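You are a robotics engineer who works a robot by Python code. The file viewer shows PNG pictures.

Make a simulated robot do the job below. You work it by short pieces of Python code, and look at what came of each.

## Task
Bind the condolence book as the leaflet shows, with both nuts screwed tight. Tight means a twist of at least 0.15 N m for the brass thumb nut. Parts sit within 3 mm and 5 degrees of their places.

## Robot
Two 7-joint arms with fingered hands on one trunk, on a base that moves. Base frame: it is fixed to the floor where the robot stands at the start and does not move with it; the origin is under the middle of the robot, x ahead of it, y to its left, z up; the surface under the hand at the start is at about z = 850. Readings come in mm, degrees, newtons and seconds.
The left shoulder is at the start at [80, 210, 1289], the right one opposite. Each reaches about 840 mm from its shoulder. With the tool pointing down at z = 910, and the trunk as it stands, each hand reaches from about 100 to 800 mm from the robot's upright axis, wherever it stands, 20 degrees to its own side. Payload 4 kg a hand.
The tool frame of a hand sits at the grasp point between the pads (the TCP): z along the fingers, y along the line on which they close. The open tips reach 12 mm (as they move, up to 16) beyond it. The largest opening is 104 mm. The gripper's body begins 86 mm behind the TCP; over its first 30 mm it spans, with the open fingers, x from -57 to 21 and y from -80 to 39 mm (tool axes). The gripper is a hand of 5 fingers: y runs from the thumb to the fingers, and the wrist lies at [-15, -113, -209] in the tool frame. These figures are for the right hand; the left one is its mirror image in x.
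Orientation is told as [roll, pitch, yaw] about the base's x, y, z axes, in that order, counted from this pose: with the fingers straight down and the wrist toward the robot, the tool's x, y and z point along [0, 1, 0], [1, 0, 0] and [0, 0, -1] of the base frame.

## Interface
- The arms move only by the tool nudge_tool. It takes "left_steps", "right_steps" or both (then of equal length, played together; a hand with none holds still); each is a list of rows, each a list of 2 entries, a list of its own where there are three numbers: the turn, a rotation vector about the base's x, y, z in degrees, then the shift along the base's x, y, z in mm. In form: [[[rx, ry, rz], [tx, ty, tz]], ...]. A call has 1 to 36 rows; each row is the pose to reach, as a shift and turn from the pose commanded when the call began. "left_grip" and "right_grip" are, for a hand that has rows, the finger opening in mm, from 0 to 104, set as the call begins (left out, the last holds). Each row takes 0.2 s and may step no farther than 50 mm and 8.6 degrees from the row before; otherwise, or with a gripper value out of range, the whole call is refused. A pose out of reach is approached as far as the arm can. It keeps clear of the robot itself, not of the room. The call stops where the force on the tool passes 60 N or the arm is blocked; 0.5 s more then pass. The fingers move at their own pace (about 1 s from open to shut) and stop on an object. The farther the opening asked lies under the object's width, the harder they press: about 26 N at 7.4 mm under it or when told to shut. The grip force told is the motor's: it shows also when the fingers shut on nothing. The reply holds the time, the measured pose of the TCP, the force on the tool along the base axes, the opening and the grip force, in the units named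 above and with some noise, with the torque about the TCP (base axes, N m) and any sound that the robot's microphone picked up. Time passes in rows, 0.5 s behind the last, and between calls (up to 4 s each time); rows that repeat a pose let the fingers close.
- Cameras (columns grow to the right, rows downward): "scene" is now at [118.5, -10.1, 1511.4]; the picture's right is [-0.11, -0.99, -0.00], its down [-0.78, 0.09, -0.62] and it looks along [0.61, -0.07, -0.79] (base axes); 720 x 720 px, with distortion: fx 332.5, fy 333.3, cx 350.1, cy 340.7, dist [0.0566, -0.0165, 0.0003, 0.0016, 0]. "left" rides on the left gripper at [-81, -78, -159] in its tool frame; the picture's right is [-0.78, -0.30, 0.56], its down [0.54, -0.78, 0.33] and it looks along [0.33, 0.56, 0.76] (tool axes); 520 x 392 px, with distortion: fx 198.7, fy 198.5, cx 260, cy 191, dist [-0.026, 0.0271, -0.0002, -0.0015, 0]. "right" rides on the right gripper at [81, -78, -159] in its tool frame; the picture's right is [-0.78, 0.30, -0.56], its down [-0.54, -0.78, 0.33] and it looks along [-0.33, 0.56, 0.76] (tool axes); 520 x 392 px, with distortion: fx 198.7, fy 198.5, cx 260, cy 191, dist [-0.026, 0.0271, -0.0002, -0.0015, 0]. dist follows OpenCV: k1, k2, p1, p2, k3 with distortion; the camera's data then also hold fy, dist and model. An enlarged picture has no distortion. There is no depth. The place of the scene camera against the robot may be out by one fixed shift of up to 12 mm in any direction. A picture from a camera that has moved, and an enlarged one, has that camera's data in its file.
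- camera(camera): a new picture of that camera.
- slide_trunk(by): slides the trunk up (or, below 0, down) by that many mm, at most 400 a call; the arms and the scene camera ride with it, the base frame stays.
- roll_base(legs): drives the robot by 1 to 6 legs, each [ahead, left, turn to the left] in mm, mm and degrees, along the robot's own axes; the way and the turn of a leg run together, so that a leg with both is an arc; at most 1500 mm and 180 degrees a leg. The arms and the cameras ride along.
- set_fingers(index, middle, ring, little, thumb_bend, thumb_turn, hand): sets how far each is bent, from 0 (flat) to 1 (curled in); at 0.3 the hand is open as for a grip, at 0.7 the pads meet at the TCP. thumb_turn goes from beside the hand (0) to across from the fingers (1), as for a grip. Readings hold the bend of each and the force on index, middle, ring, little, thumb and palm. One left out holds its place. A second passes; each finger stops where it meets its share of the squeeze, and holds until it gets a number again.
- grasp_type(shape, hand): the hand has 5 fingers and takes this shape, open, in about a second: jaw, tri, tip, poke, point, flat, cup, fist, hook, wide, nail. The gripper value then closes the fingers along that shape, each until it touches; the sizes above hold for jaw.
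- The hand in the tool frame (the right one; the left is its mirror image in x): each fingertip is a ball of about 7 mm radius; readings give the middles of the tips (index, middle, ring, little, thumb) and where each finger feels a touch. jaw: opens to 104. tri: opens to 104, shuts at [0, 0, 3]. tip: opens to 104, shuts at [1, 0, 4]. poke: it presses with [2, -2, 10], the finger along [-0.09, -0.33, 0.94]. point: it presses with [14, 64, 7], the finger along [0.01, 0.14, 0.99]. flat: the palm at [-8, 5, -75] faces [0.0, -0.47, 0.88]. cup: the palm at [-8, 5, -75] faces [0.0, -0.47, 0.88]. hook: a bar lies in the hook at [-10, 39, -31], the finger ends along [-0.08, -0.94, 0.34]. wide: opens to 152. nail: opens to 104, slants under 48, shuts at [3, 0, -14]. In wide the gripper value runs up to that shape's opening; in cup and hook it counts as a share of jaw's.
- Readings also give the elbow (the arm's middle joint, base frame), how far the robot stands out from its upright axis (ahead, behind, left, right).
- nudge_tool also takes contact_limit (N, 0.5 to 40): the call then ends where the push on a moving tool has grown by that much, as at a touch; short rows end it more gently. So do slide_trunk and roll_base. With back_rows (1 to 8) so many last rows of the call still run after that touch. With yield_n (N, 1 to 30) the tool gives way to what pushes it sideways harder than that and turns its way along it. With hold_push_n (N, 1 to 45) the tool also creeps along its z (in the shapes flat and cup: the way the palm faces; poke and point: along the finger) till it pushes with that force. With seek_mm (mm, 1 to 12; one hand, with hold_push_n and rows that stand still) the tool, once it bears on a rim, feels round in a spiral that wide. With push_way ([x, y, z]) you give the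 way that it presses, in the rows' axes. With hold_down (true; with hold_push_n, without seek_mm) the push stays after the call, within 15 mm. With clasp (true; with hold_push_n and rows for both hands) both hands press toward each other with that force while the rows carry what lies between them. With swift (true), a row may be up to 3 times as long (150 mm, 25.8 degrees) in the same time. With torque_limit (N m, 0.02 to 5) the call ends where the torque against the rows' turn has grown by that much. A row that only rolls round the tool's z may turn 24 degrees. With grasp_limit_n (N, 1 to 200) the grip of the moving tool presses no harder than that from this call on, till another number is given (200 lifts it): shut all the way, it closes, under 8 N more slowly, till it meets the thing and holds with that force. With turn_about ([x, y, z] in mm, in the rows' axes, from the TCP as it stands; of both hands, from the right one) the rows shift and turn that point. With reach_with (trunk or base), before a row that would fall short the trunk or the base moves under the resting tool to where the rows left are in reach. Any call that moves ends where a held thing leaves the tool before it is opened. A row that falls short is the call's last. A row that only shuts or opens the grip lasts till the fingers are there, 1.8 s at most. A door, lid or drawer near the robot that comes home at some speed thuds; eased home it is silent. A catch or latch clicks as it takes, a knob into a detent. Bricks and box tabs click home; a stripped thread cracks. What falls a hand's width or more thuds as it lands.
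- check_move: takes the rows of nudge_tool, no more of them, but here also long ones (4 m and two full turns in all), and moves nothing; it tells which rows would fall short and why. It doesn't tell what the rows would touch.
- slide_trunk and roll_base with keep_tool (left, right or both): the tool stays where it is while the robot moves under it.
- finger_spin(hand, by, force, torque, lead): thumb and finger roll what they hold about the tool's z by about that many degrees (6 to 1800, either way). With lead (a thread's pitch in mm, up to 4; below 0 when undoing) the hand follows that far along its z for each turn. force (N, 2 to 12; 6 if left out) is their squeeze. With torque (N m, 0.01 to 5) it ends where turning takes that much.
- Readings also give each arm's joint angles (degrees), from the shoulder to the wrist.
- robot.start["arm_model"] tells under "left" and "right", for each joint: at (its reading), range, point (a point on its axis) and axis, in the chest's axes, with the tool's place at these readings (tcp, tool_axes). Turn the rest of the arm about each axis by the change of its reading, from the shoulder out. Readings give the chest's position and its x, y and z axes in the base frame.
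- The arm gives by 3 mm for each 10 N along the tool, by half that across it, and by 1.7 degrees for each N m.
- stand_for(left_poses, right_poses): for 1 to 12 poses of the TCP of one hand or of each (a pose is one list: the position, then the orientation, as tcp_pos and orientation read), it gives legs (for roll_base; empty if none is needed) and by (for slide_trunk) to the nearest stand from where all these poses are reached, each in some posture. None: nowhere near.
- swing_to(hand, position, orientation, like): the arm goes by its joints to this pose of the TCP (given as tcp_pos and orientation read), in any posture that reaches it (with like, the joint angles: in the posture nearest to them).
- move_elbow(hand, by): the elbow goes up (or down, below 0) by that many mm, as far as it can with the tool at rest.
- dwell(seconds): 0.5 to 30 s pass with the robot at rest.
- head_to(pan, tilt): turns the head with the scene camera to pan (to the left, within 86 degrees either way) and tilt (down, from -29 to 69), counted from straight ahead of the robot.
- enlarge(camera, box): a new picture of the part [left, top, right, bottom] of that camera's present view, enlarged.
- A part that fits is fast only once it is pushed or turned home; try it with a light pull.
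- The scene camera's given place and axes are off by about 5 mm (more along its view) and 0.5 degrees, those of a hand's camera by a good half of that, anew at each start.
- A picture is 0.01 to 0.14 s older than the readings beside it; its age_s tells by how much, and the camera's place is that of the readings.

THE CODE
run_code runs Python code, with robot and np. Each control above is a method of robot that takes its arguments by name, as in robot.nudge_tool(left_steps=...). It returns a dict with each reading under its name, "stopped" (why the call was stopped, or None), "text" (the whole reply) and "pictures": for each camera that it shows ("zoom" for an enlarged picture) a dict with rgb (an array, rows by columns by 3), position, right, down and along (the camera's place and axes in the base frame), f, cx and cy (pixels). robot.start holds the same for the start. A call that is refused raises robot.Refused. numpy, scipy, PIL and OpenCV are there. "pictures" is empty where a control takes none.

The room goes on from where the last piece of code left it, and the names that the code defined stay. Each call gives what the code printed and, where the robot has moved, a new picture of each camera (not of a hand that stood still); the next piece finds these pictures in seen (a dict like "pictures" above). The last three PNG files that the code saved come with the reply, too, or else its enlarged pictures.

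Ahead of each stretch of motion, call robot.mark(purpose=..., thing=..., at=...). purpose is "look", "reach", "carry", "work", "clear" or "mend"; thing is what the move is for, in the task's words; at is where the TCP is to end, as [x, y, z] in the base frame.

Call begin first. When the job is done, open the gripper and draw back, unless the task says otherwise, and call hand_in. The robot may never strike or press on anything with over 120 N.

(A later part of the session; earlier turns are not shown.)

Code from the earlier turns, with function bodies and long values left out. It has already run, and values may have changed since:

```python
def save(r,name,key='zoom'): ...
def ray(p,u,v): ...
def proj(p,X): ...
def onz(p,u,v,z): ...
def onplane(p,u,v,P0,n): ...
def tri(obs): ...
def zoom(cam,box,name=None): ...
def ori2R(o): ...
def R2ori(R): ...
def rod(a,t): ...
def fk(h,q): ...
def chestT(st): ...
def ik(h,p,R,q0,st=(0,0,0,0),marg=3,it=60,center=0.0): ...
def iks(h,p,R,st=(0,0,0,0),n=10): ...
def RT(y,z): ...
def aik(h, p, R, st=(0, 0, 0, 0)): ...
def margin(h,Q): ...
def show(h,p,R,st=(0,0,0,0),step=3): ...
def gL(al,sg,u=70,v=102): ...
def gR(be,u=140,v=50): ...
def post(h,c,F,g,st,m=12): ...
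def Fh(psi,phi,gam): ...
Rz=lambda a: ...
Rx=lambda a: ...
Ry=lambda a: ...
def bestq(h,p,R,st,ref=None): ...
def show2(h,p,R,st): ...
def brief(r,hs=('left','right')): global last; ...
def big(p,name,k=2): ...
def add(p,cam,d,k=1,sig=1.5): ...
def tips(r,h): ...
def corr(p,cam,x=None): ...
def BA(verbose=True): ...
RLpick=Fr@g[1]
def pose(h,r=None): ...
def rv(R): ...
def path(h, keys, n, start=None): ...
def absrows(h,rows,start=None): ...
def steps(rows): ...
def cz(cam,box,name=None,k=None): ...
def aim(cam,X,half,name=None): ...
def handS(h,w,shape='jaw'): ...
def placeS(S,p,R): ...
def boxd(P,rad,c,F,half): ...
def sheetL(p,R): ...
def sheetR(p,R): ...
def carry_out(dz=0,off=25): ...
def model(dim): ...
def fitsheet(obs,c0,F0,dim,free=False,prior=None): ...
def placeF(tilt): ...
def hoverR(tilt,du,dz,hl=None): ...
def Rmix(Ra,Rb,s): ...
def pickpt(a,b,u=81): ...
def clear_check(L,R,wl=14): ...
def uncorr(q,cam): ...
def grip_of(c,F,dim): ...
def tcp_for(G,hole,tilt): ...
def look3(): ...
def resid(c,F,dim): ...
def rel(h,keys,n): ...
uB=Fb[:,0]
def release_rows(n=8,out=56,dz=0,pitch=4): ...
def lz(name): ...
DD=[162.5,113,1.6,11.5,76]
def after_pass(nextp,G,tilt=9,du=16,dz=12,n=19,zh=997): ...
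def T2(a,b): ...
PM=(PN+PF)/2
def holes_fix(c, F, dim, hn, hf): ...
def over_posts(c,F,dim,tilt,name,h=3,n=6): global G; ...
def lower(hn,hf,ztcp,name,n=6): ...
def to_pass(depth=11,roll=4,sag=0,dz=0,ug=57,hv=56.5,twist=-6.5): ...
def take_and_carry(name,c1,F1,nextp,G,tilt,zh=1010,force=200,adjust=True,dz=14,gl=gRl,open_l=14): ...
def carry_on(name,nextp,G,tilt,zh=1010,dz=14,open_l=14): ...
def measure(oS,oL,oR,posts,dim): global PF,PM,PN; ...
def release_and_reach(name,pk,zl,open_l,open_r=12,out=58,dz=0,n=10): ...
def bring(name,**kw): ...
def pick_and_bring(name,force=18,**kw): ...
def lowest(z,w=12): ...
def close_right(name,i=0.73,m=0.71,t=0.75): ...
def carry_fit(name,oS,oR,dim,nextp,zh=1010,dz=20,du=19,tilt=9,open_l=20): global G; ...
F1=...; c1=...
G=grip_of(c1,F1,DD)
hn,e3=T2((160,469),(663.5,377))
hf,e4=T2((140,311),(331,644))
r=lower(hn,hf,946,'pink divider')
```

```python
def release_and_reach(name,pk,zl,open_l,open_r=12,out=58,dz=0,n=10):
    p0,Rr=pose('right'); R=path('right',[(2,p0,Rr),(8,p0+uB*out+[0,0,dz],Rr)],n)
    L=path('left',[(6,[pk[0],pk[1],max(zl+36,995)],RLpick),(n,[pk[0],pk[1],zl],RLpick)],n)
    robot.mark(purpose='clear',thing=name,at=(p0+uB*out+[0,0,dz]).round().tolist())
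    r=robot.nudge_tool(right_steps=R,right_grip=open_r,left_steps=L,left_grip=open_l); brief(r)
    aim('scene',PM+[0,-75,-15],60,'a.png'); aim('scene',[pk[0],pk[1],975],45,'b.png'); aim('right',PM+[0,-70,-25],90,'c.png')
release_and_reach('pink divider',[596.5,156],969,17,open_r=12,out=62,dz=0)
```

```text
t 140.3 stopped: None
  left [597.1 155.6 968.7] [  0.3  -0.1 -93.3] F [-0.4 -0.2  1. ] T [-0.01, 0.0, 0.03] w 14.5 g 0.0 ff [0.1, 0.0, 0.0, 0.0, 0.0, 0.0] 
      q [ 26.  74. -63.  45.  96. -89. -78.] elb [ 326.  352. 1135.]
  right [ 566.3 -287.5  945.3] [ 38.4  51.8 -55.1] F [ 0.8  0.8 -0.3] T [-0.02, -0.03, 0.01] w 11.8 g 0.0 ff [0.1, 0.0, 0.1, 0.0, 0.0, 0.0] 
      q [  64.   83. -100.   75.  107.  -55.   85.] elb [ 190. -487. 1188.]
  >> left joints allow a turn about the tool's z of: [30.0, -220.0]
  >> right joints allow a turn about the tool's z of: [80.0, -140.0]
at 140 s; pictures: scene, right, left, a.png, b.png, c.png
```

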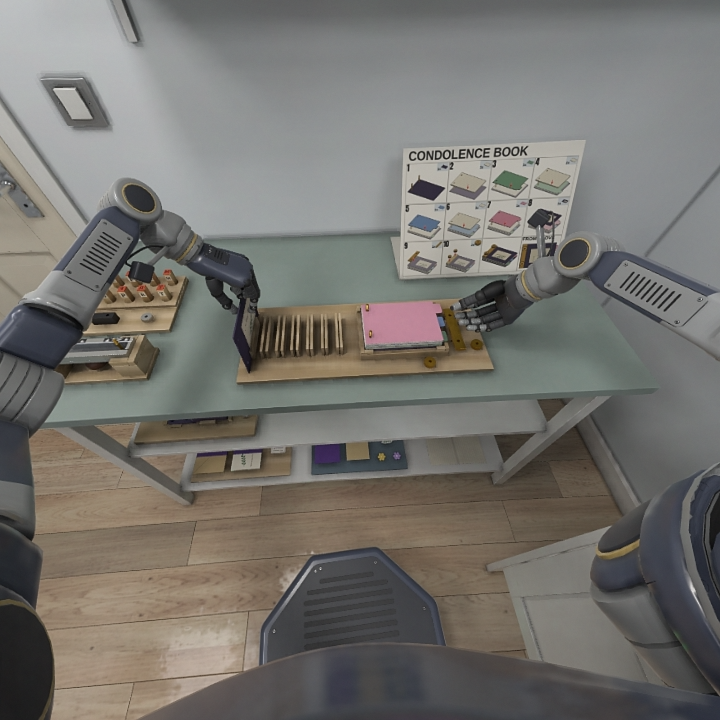

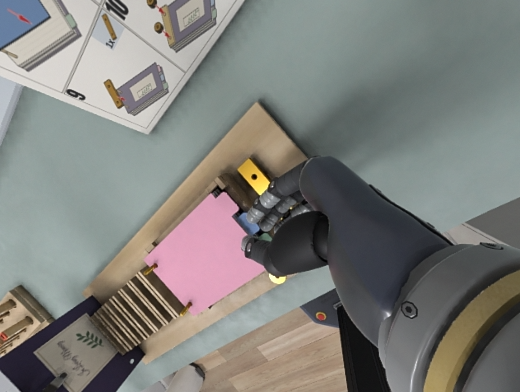

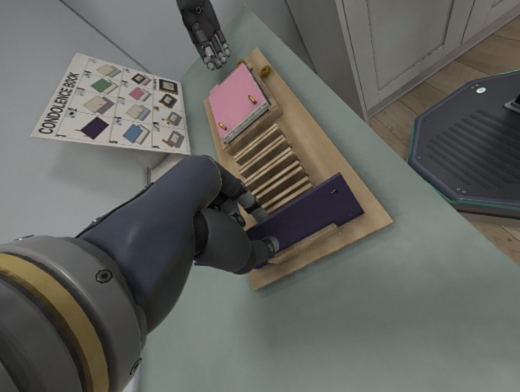

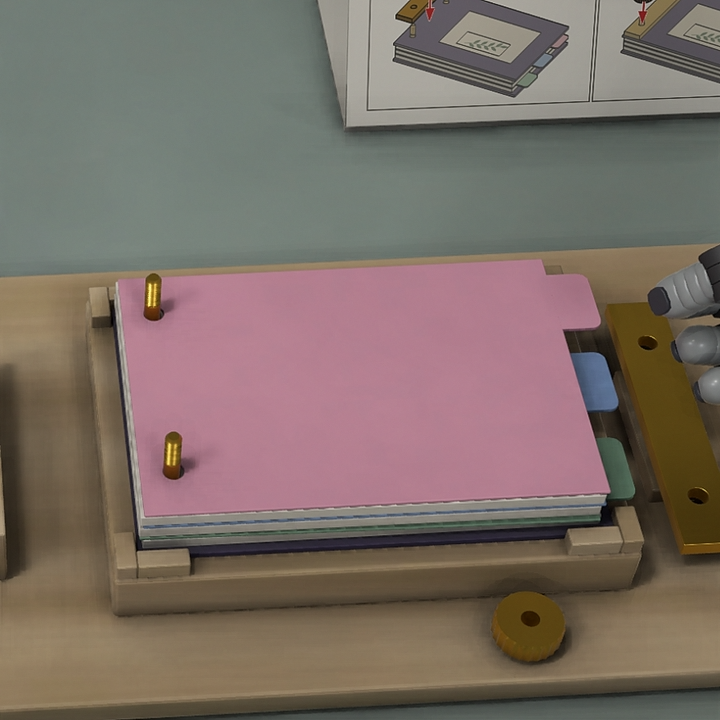

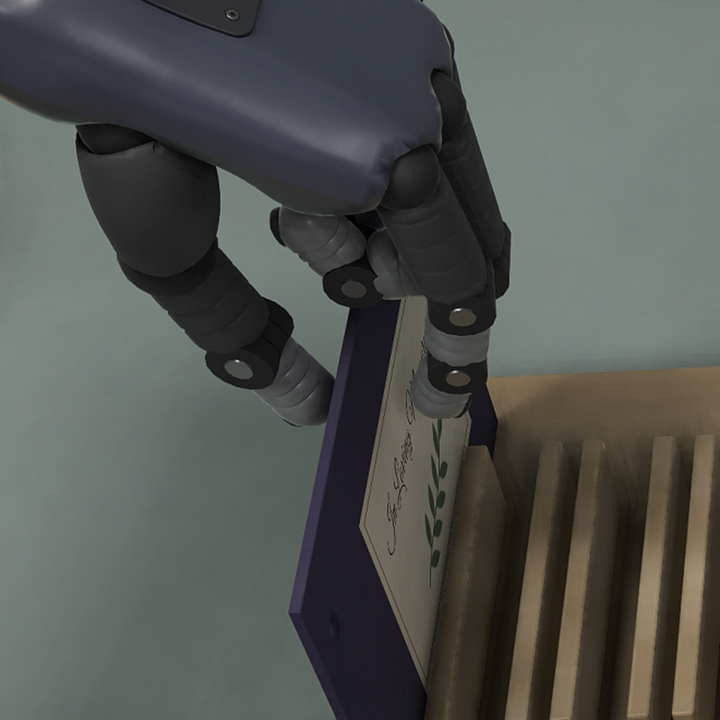

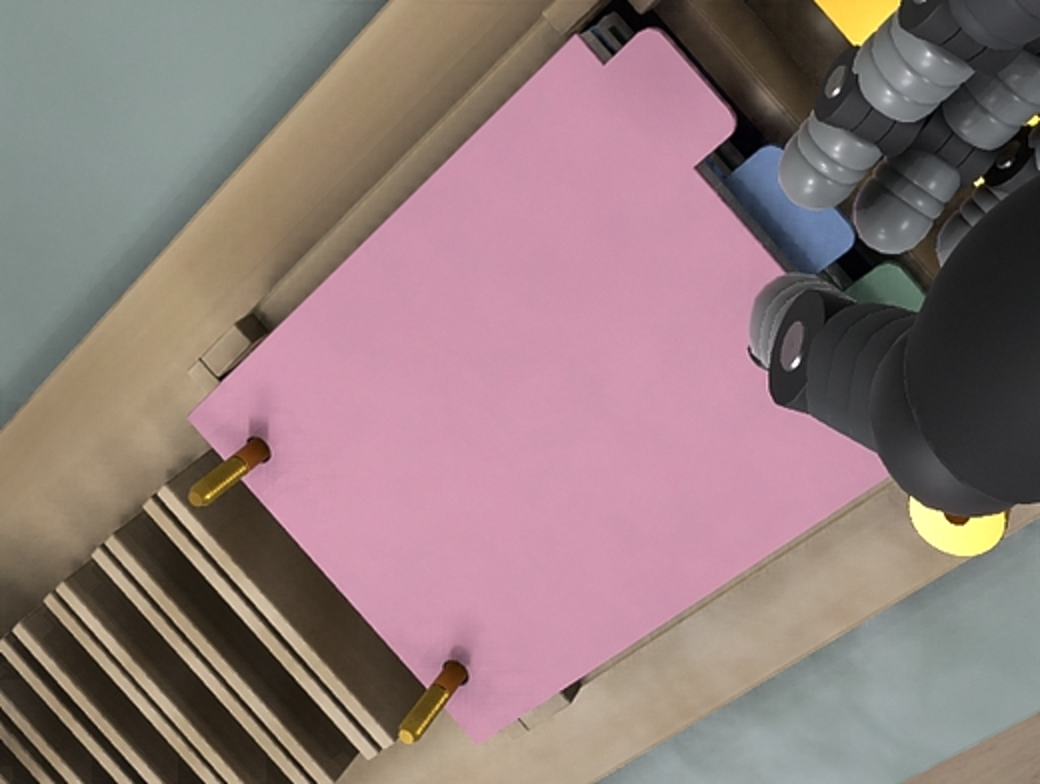

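```python
B1,B3=pick_and_bring('front cover',force=22,depth=14,sag=4,roll=4,twist=-8,hv=59.5,ug=60)
```

```text
t 141.4 stopped: None
  left [597.  155.7 968.8] [  0.3  -0.1 -93.3] F [-0.3 -0.5 -0.6] T [-0.02, 0.0, 0.04] w 0.0 g 21.7 ff [18.6, 0.0, 0.0, 0.1, 18.5, 0.0] 
      q [ 26.  74. -63.  45.  96. -89. -78.] elb [ 326.  352. 1135.]
  >> left joints allow a turn about the tool's z of: [30.0, -220.0]
[[415 414 412 411 410 408 405 401 390 367 329 288 246 206 170 135 100  71  48  32  22  17  17  17  17]
 [-13 -13 -13 -14 -10 -11   8  18  18  17  17  18  21  25  28  33  55  81 104 115 120 120 120 120 120]] (np.float64(29.3), np.float64(7.0)) (np.float64(18.2), np.float64(6.8))
t 146.9 stopped: None
  left [ 399.1  -28.3 1088.8] [   0.   -40.1 -129.9] F [-0.2 -0.1 -0.6] T [-0.01, 0.01, -0.03] w 0.0 g 22.2 ff [21.1, 0.0, 0.0, 0.0, 21.3, 0.0] 
      q [  16.   61.  -50.   67.  126. -101.  -73.] elb [ 322.  295. 1068.]
  right [ 427.1  -87.2 1061.8] [84.1 31.3 40.6] F [-0.2  0.2 -0.9] T [-0.02, -0.03, -0.03] w 35.9 g 0.2 ff [0.1, 0.1, 0.1, 0.0, 0.0, 0.1] 
      q [ 54.  66. -81.  81. 131. -79.  32.] elb [ 222. -441. 1097.]
  >> left joints allow a turn about the tool's z of: [50.0, -260.0]
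  >> right joints allow a turn about the tool's z of: [90.0, -100.0]
at 147 s; pictures: scene, right, left, a.png, c.png
```

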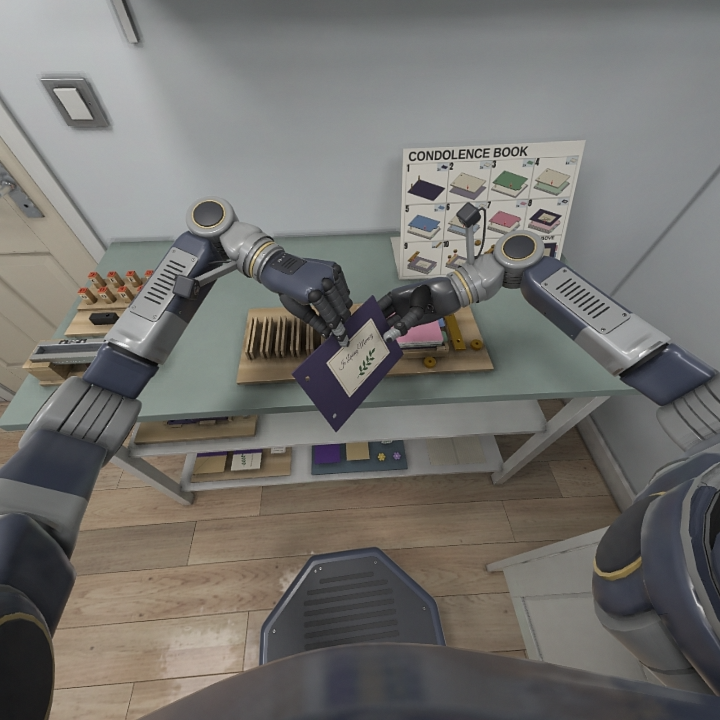

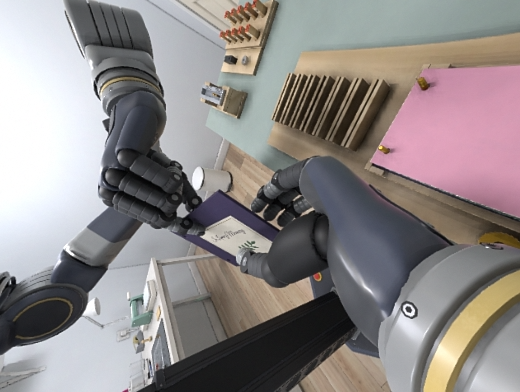

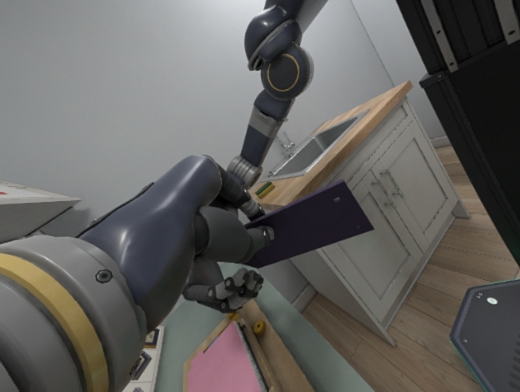

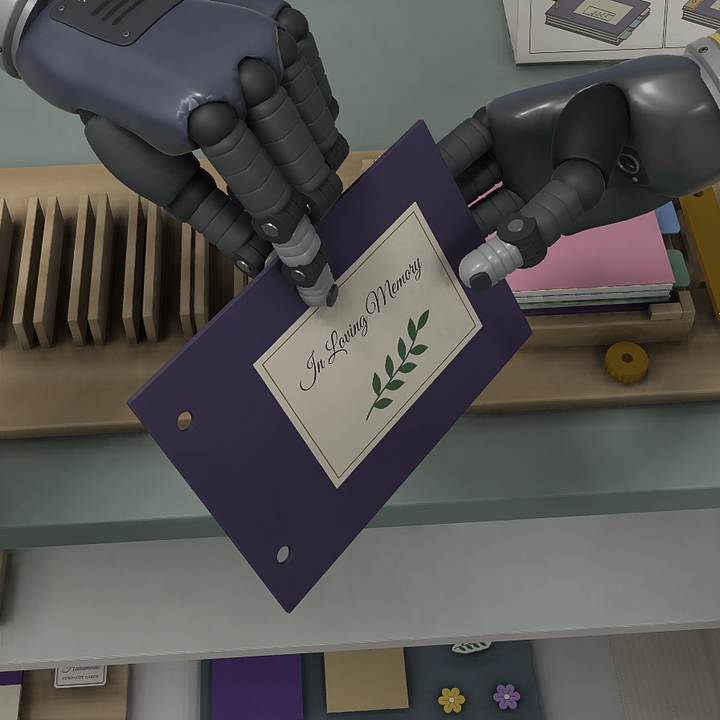

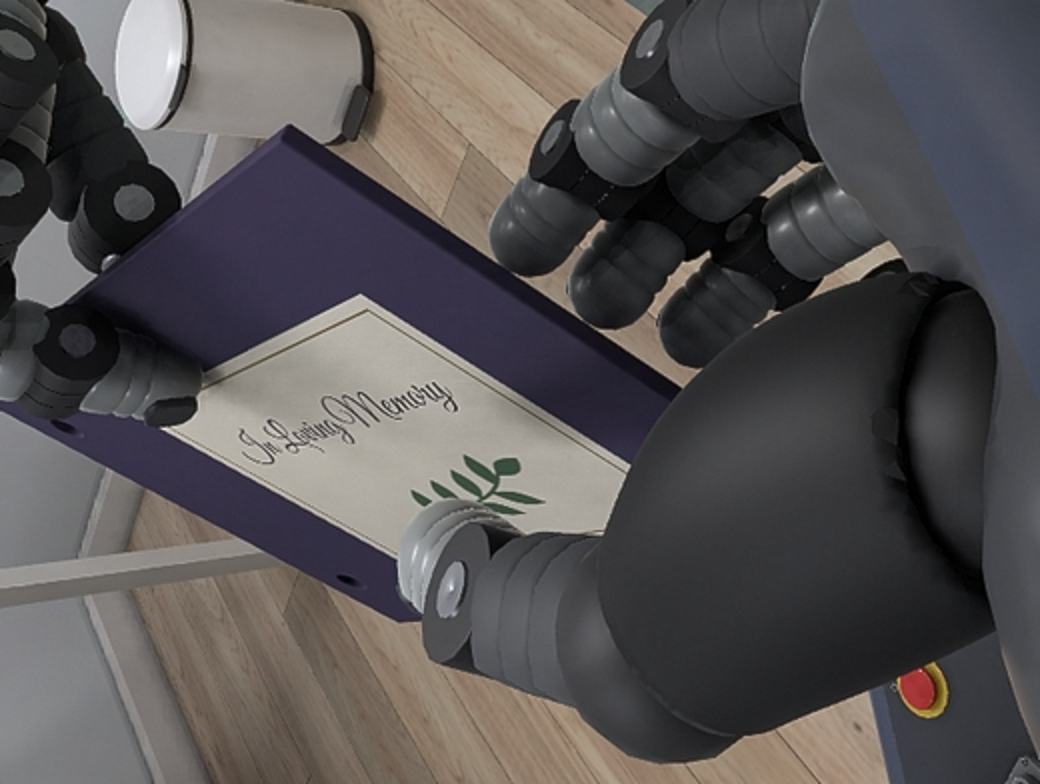

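```python
B1,B3=close_right('front cover',i=0.74,m=0.70,t=0.745)
```

```text
t 148.2 stopped: None
  left [ 398.9  -28.2 1089.1] [   0.   -40.1 -129.9] F [-0.1  0.9  0. ] T [-0.02, -0.01, 0.0] w 0.0 g 22.4 ff [22.1, 0.0, 0.1, 0.1, 22.2, 0.0] 
      q [  16.   61.  -50.   67.  126. -101.  -73.] elb [ 322.  294. 1067.]
  right [ 427.   -87.5 1061.8] [84.1 31.3 40.5] F [ 0.6 -1.3  0.6] T [-0.04, -0.07, -0.02] w 0.0 g 15.7 ff [9.1, 6.5, 0.1, 0.0, 15.6, 0.0] 
      q [ 54.  66. -81.  81. 131. -79.  32.] elb [ 222. -441. 1097.]
[[7.6, 8.9, 2.1], [-10.3, 8.7, 4.6], [-27.0, 12.1, 0.0], [-42.8, 14.1, -11.5], [1.6, -4.7, 2.4]] [0.7, 0.68, 0.67, 0.67, 0.72, 1.0] [[7.8, 3.8, 2.3], [-11.1, 4.1, 4.4], None, None, [1.6, 1.1, 2.3]]
at 148 s; pictures: scene, right, a.png, c.png
```

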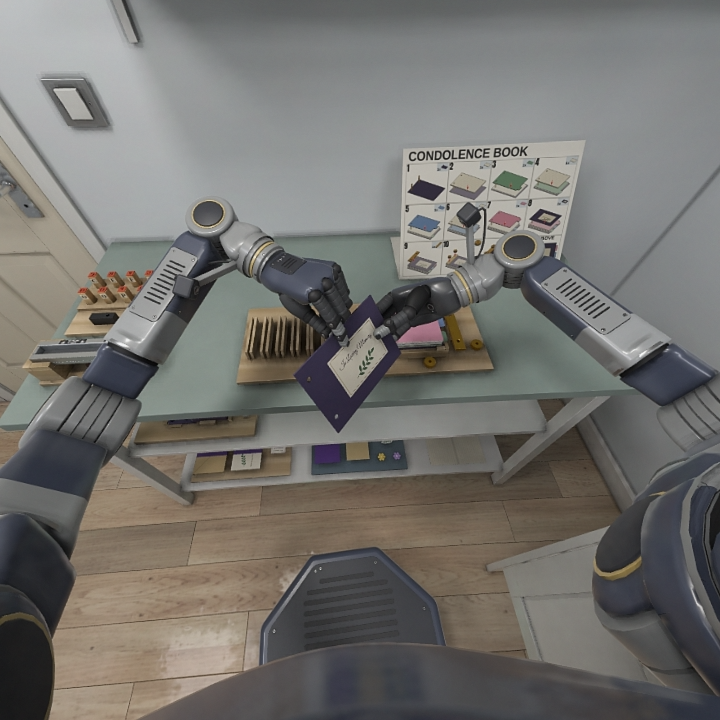

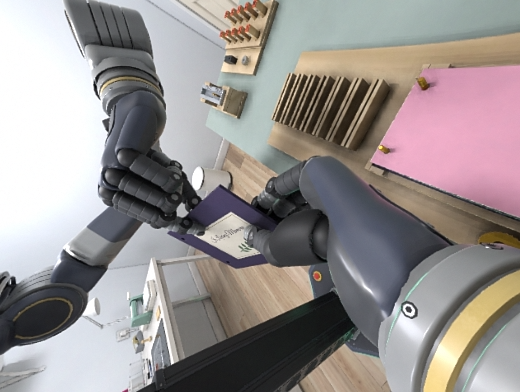

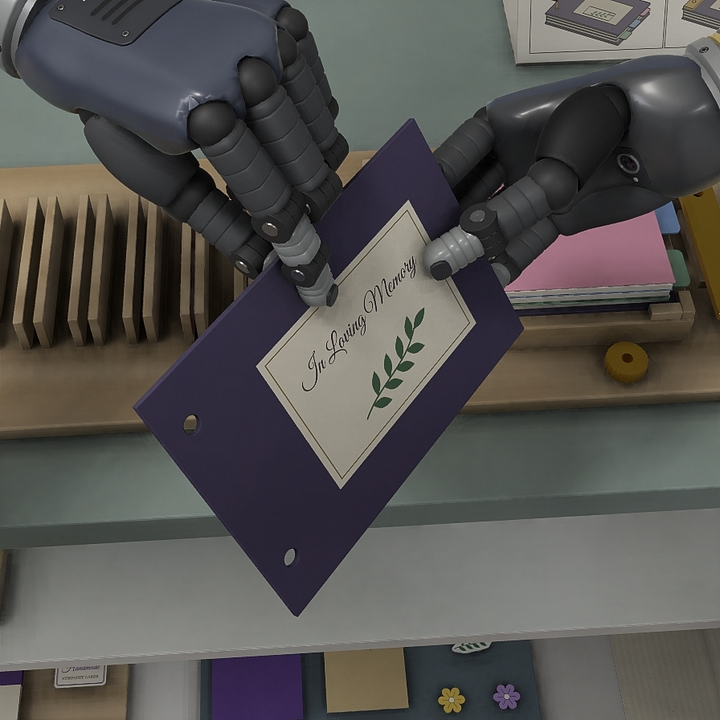

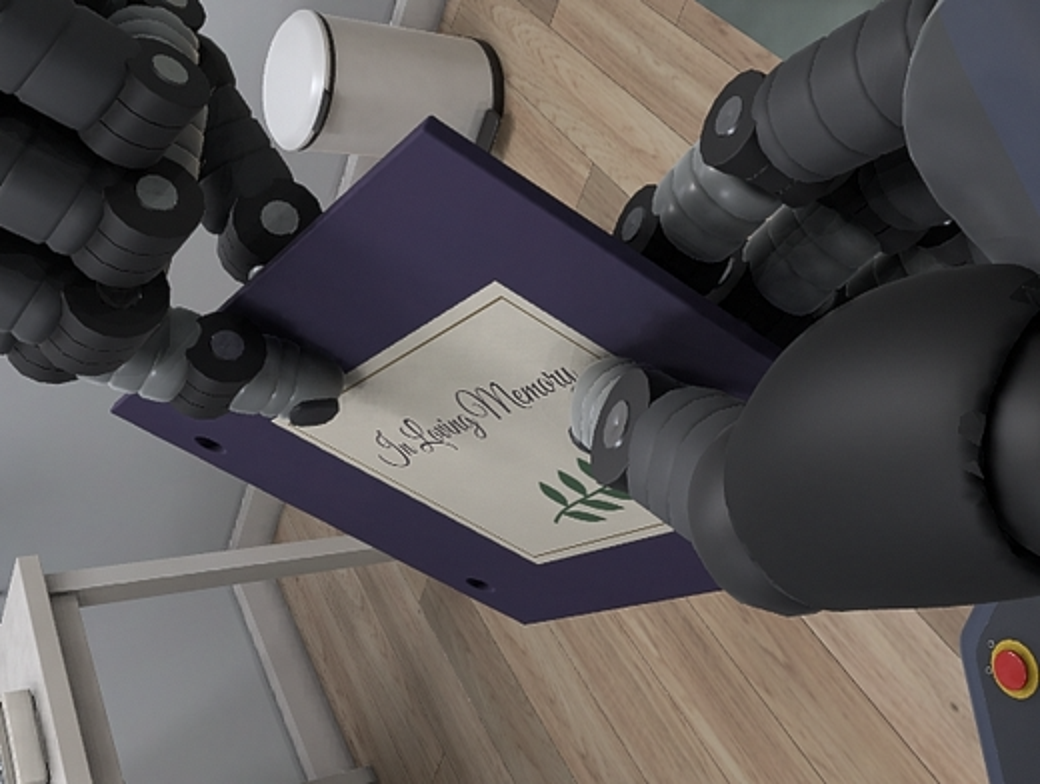

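```python
DC=[169,119.5,3,14.5,76]
B1,B2,B3=carry_fit('front cover',dict(TS=(135,409),TF=(414,118),BF=(524,328),BS=(298,617),HT=(191,424),HB=(291.5,556)),dict(TS=(110,410),TF=(424,131),TF_=(431,116),BS=(527,624),HT=(210,445),HB=(480,585)),DC,[585,70],zh=1010,dz=20,du=23,tilt=11)
```

```text
fit rms 1.84 shift(local) [-4.6 -1.3  0.4] rot(local) [-1.1  3.2 -0.3] dim [169.  119.5   3.   14.5  76. ]
[ 579.8 -254.4  976. ] (np.float64(21.4), np.float64(6.2)) (np.float64(26.1), np.float64(7.9))
t 153.3 stopped: None
  left [ 586.9   71.4 1008.3] [ -0.2   0.3 -93.3] F [ 0.3  0.2 -0.1] T [0.01, 0.0, -0.01] w 19.5 g 0.1 ff [0.1, 0.1, 0.0, 0.0, 0.0, 0.0] 
      q [ 20.  78. -63.  51.  97. -87. -65.] elb [ 350.  323. 1149.]
  right [ 578.1 -254.9  975.5] [  4.4  75.8 -88.3] F [-0.8 -0.8  0.1] T [-0.03, 0.0, 0.0] w 0.0 g 18.6 ff [11.5, 7.4, 0.1, 0.0, 18.3, 0.0] 
      q [ 51.  83. -96.  51. 128. -80.  86.] elb [ 254. -453. 1188.]
  >> left joints allow a turn about the tool's z of: [40.0, -200.0]
  >> right joints allow a turn about the tool's z of: [30.0, -150.0]
[[8.1, 8.3, 2.3], [-11.0, 7.9, 5.0], [-27.0, 12.1, 0.0], [-42.8, 14.1, -11.5], [2.7, -3.3, 2.5]] [0.7, 0.68, 0.67, 0.67, 0.73, 1.0]
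at 153 s; pictures: scene, right, left, a.png, b.png, c.png
```

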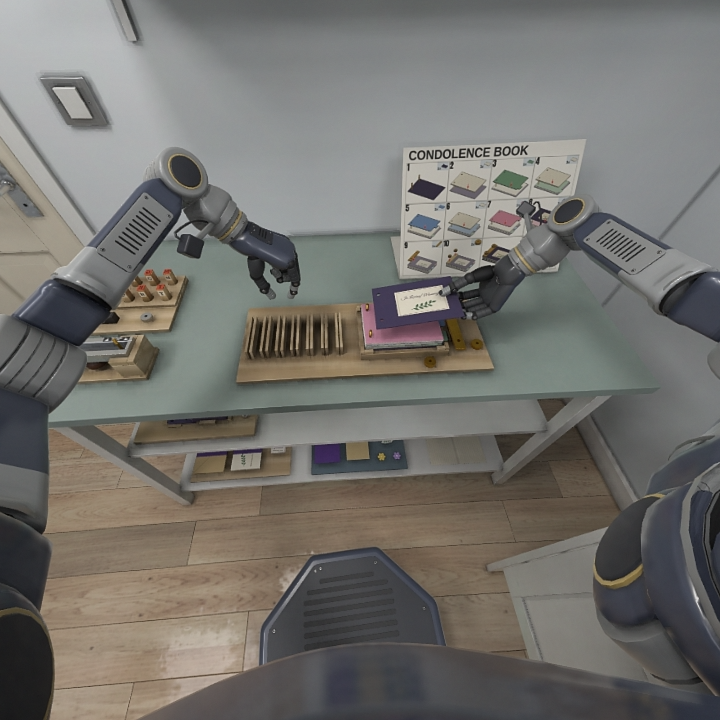

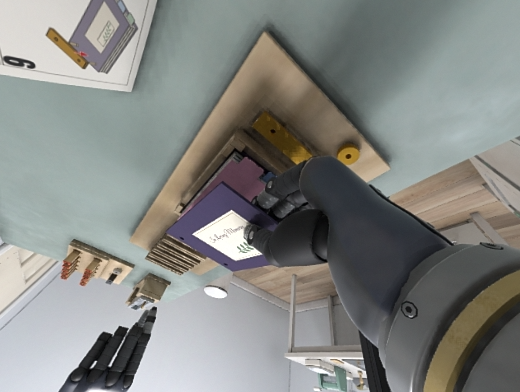

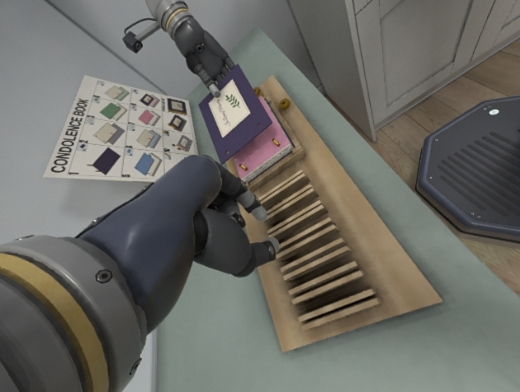

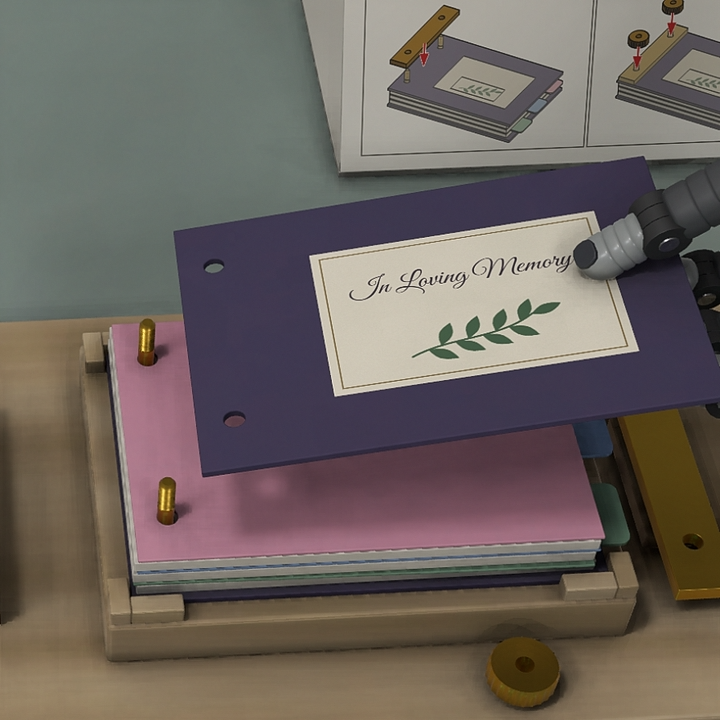

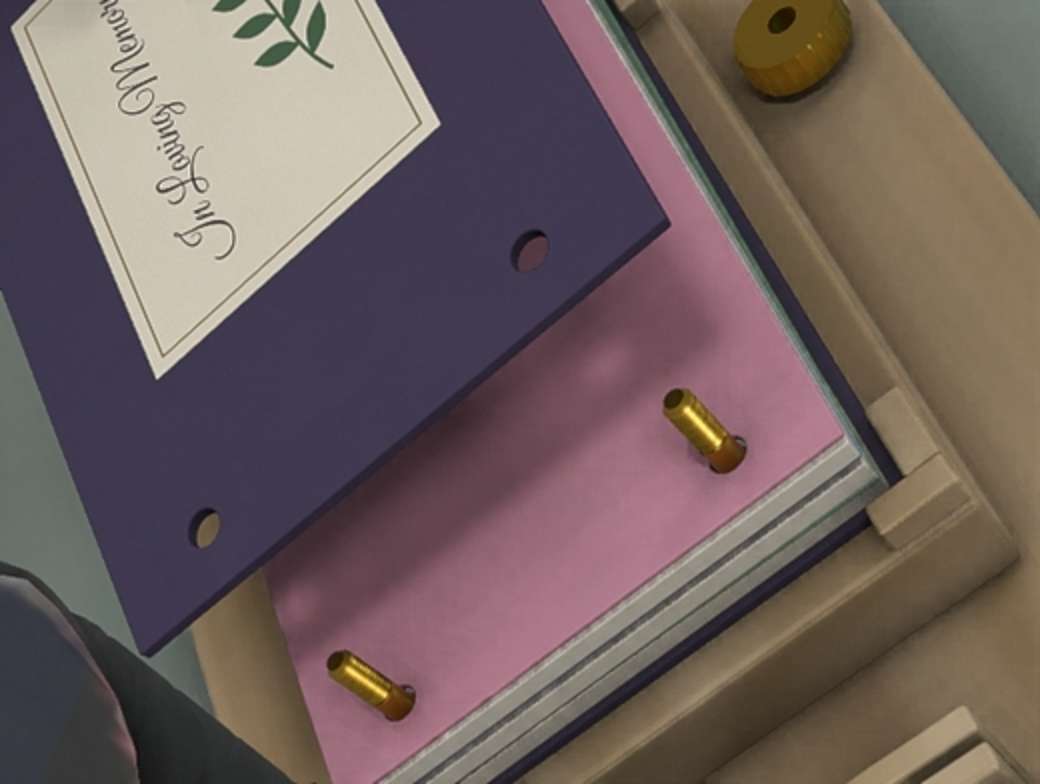

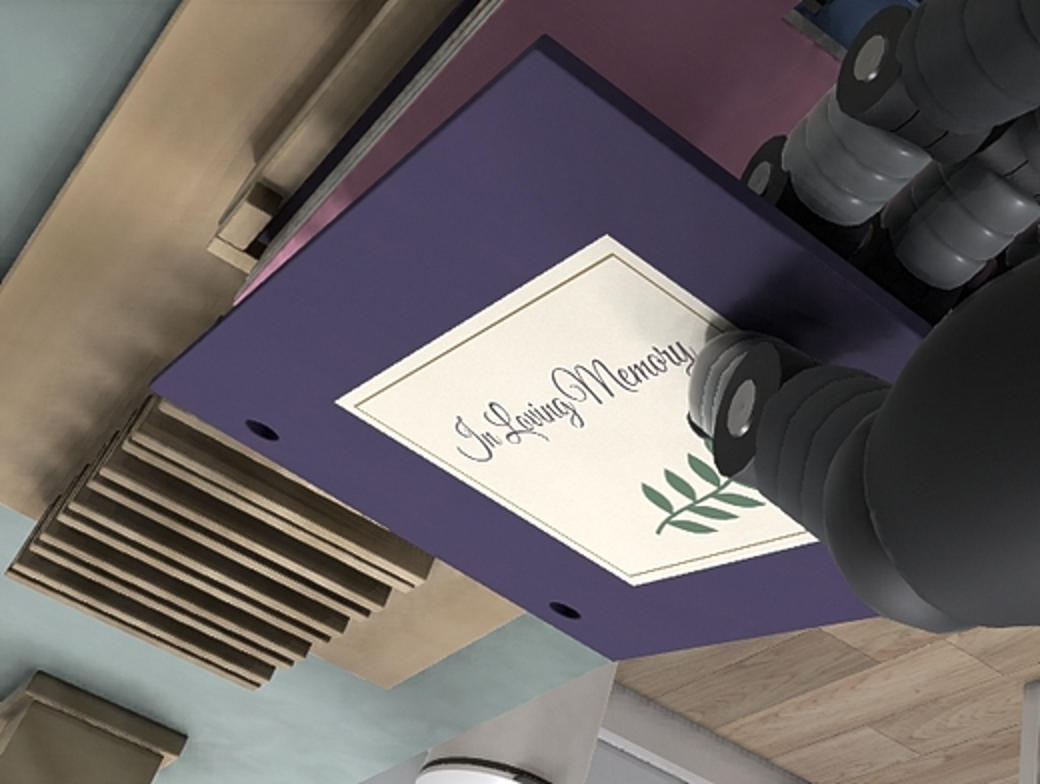

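```python
c1,F1=measure(dict(TS=(174,231),TF=(643,156),BS=(202,472),HT=(213.5,266),HB=(234,419)),dict(BS=(665,217),BS_=(672,226),TS=(141,650),HT=(204,528),HB=(530,251)),dict(TS=(149,385),TF=(533,50),TF_=(545,34),BS=(613,661),HT=(262,430),HB=(565,610)),[((167,480),(674,399)),((147,322),(338,661))],DC)
r=over_posts(c1,F1,DC,13,'front cover',h=5,n=6); print(r['right_fingertips'])
B1,B2,B3=look3()
```

```text
[ 544.4 -101.2  927.7] [ 620.3 -105.1  927.2] [ 548.  -123.4  952.8] [ 624.1 -129.1  949.9] [0.7, 0.7] [0.4, 0.4] [1.0, 1.0] [0.8, 0.8]
fit rms 2.29 shift(local) [-3.1  3.3  2.3] rot(local) [-3.9  3.9 -1.5] dim [169.  119.5   3.   14.5  76. ]
near hole - tip [  3.2 -23.4  23. ]  far hole - tip [  3.  -25.8  20.3]  rot [ -2.5 -10.3  -1.4]
[  3.6 -22.2  25.1] [  3.8 -24.   22.6]
fix [ 0.4  1.  -0.7]
target [ 577.1 -229.9  965.7]
t 154.6 stopped: None
  right [ 578.2 -229.1  966.8] [ 10.   72.8 -81.3] F [0.3 0.3 0.7] T [-0.01, -0.03, 0.0] w 0.0 g 18.2 ff [11.6, 7.3, 0.1, 0.0, 18.3, 0.0] 
      q [ 50.  83. -97.  56. 124. -75.  89.] elb [ 257. -452. 1187.]
  >> right joints allow a turn about the tool's z of: [40.0, -150.0]
[[8.1, 8.3, 2.3], [-11.0, 7.9, 5.0], [-27.0, 12.1, 0.0], [-42.8, 14.1, -11.5], [2.7, -3.3, 2.5]]
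at 155 s; pictures: scene, right, a.png, b.png, c.png
```

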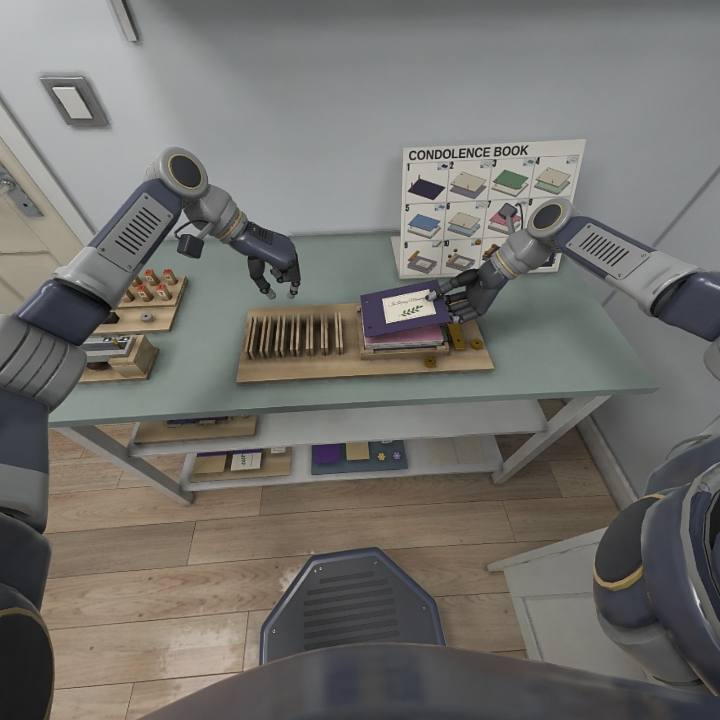

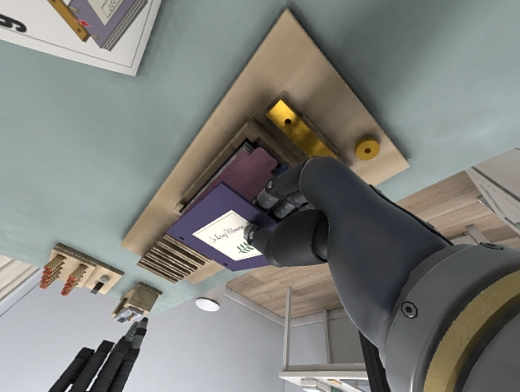

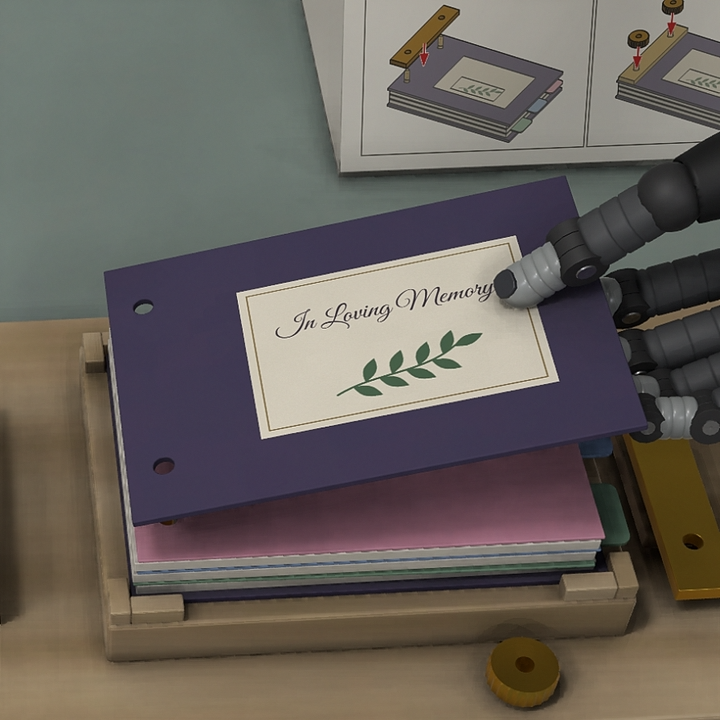

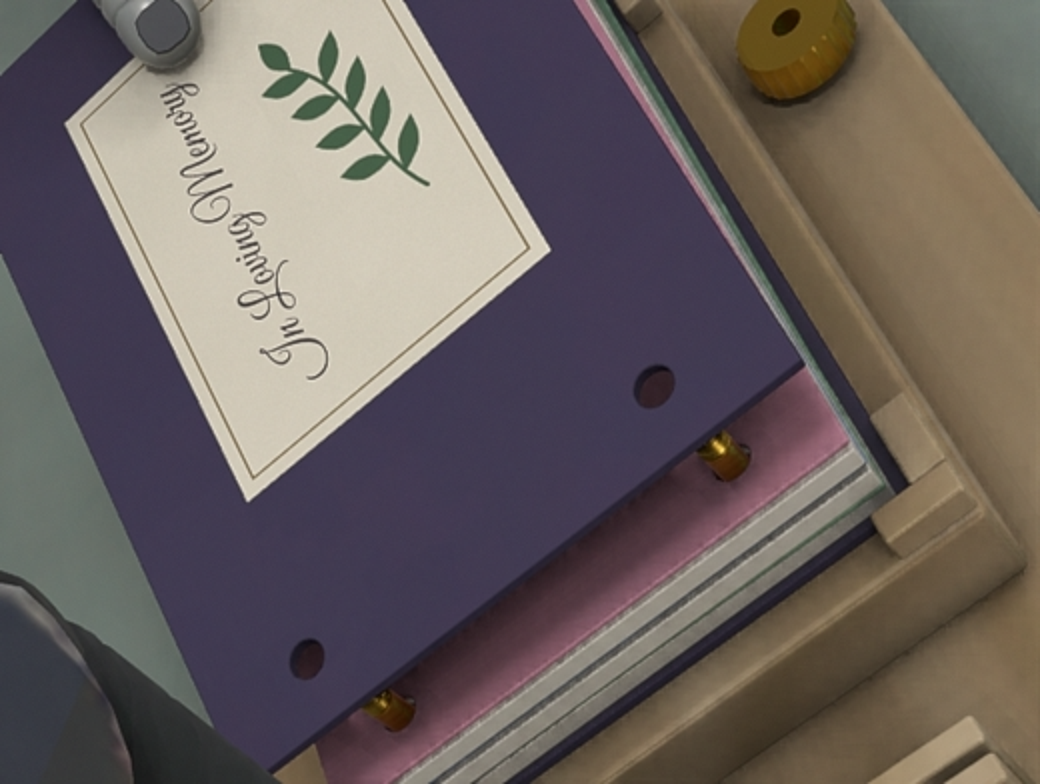

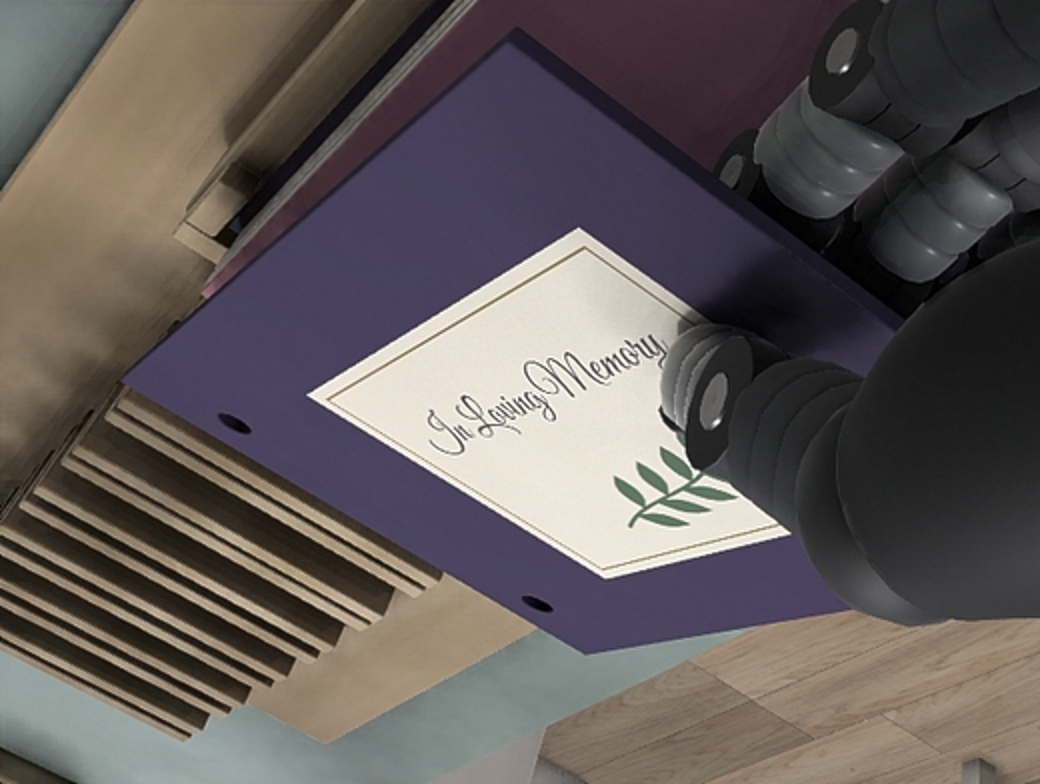

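```python
hn,e3=T2((163.5,465.5),(654,386)); hf,e4=T2((143,306.5),(307,658)); print(e3,e4)
lowest(950,10)
r=lower(hn+uB*0.35,hf+uB*0.35,950,'front cover')
B1,B2,B3=look3()
```

```text
[1.0, 1.0] [0.8, 0.8]
[[ 568.2 -267.5  910.1]
 [ 552.1 -271.1  910.5]
 [ 536.8 -282.3  913.2]
 [ 568.3 -241.8  916.6]]
near [0.4 1.1 7.8] far [0.6 1.3 8.1]
t 156.0 stopped: None
  right [ 578.4 -230.5  948.8] [  9.9  72.8 -81.4] F [ 0.3 -0.1 -0.5] T [0.02, 0.0, 0.0] w 0.0 g 18.7 ff [11.4, 7.2, 0.1, 0.1, 18.4, 0.0] 
      q [ 50.  81. -98.  55. 125. -74.  87.] elb [ 258. -449. 1180.]
  >> right joints allow a turn about the tool's z of: [40.0, -140.0]
at 156 s; pictures: scene, right, a.png, b.png, c.png
```

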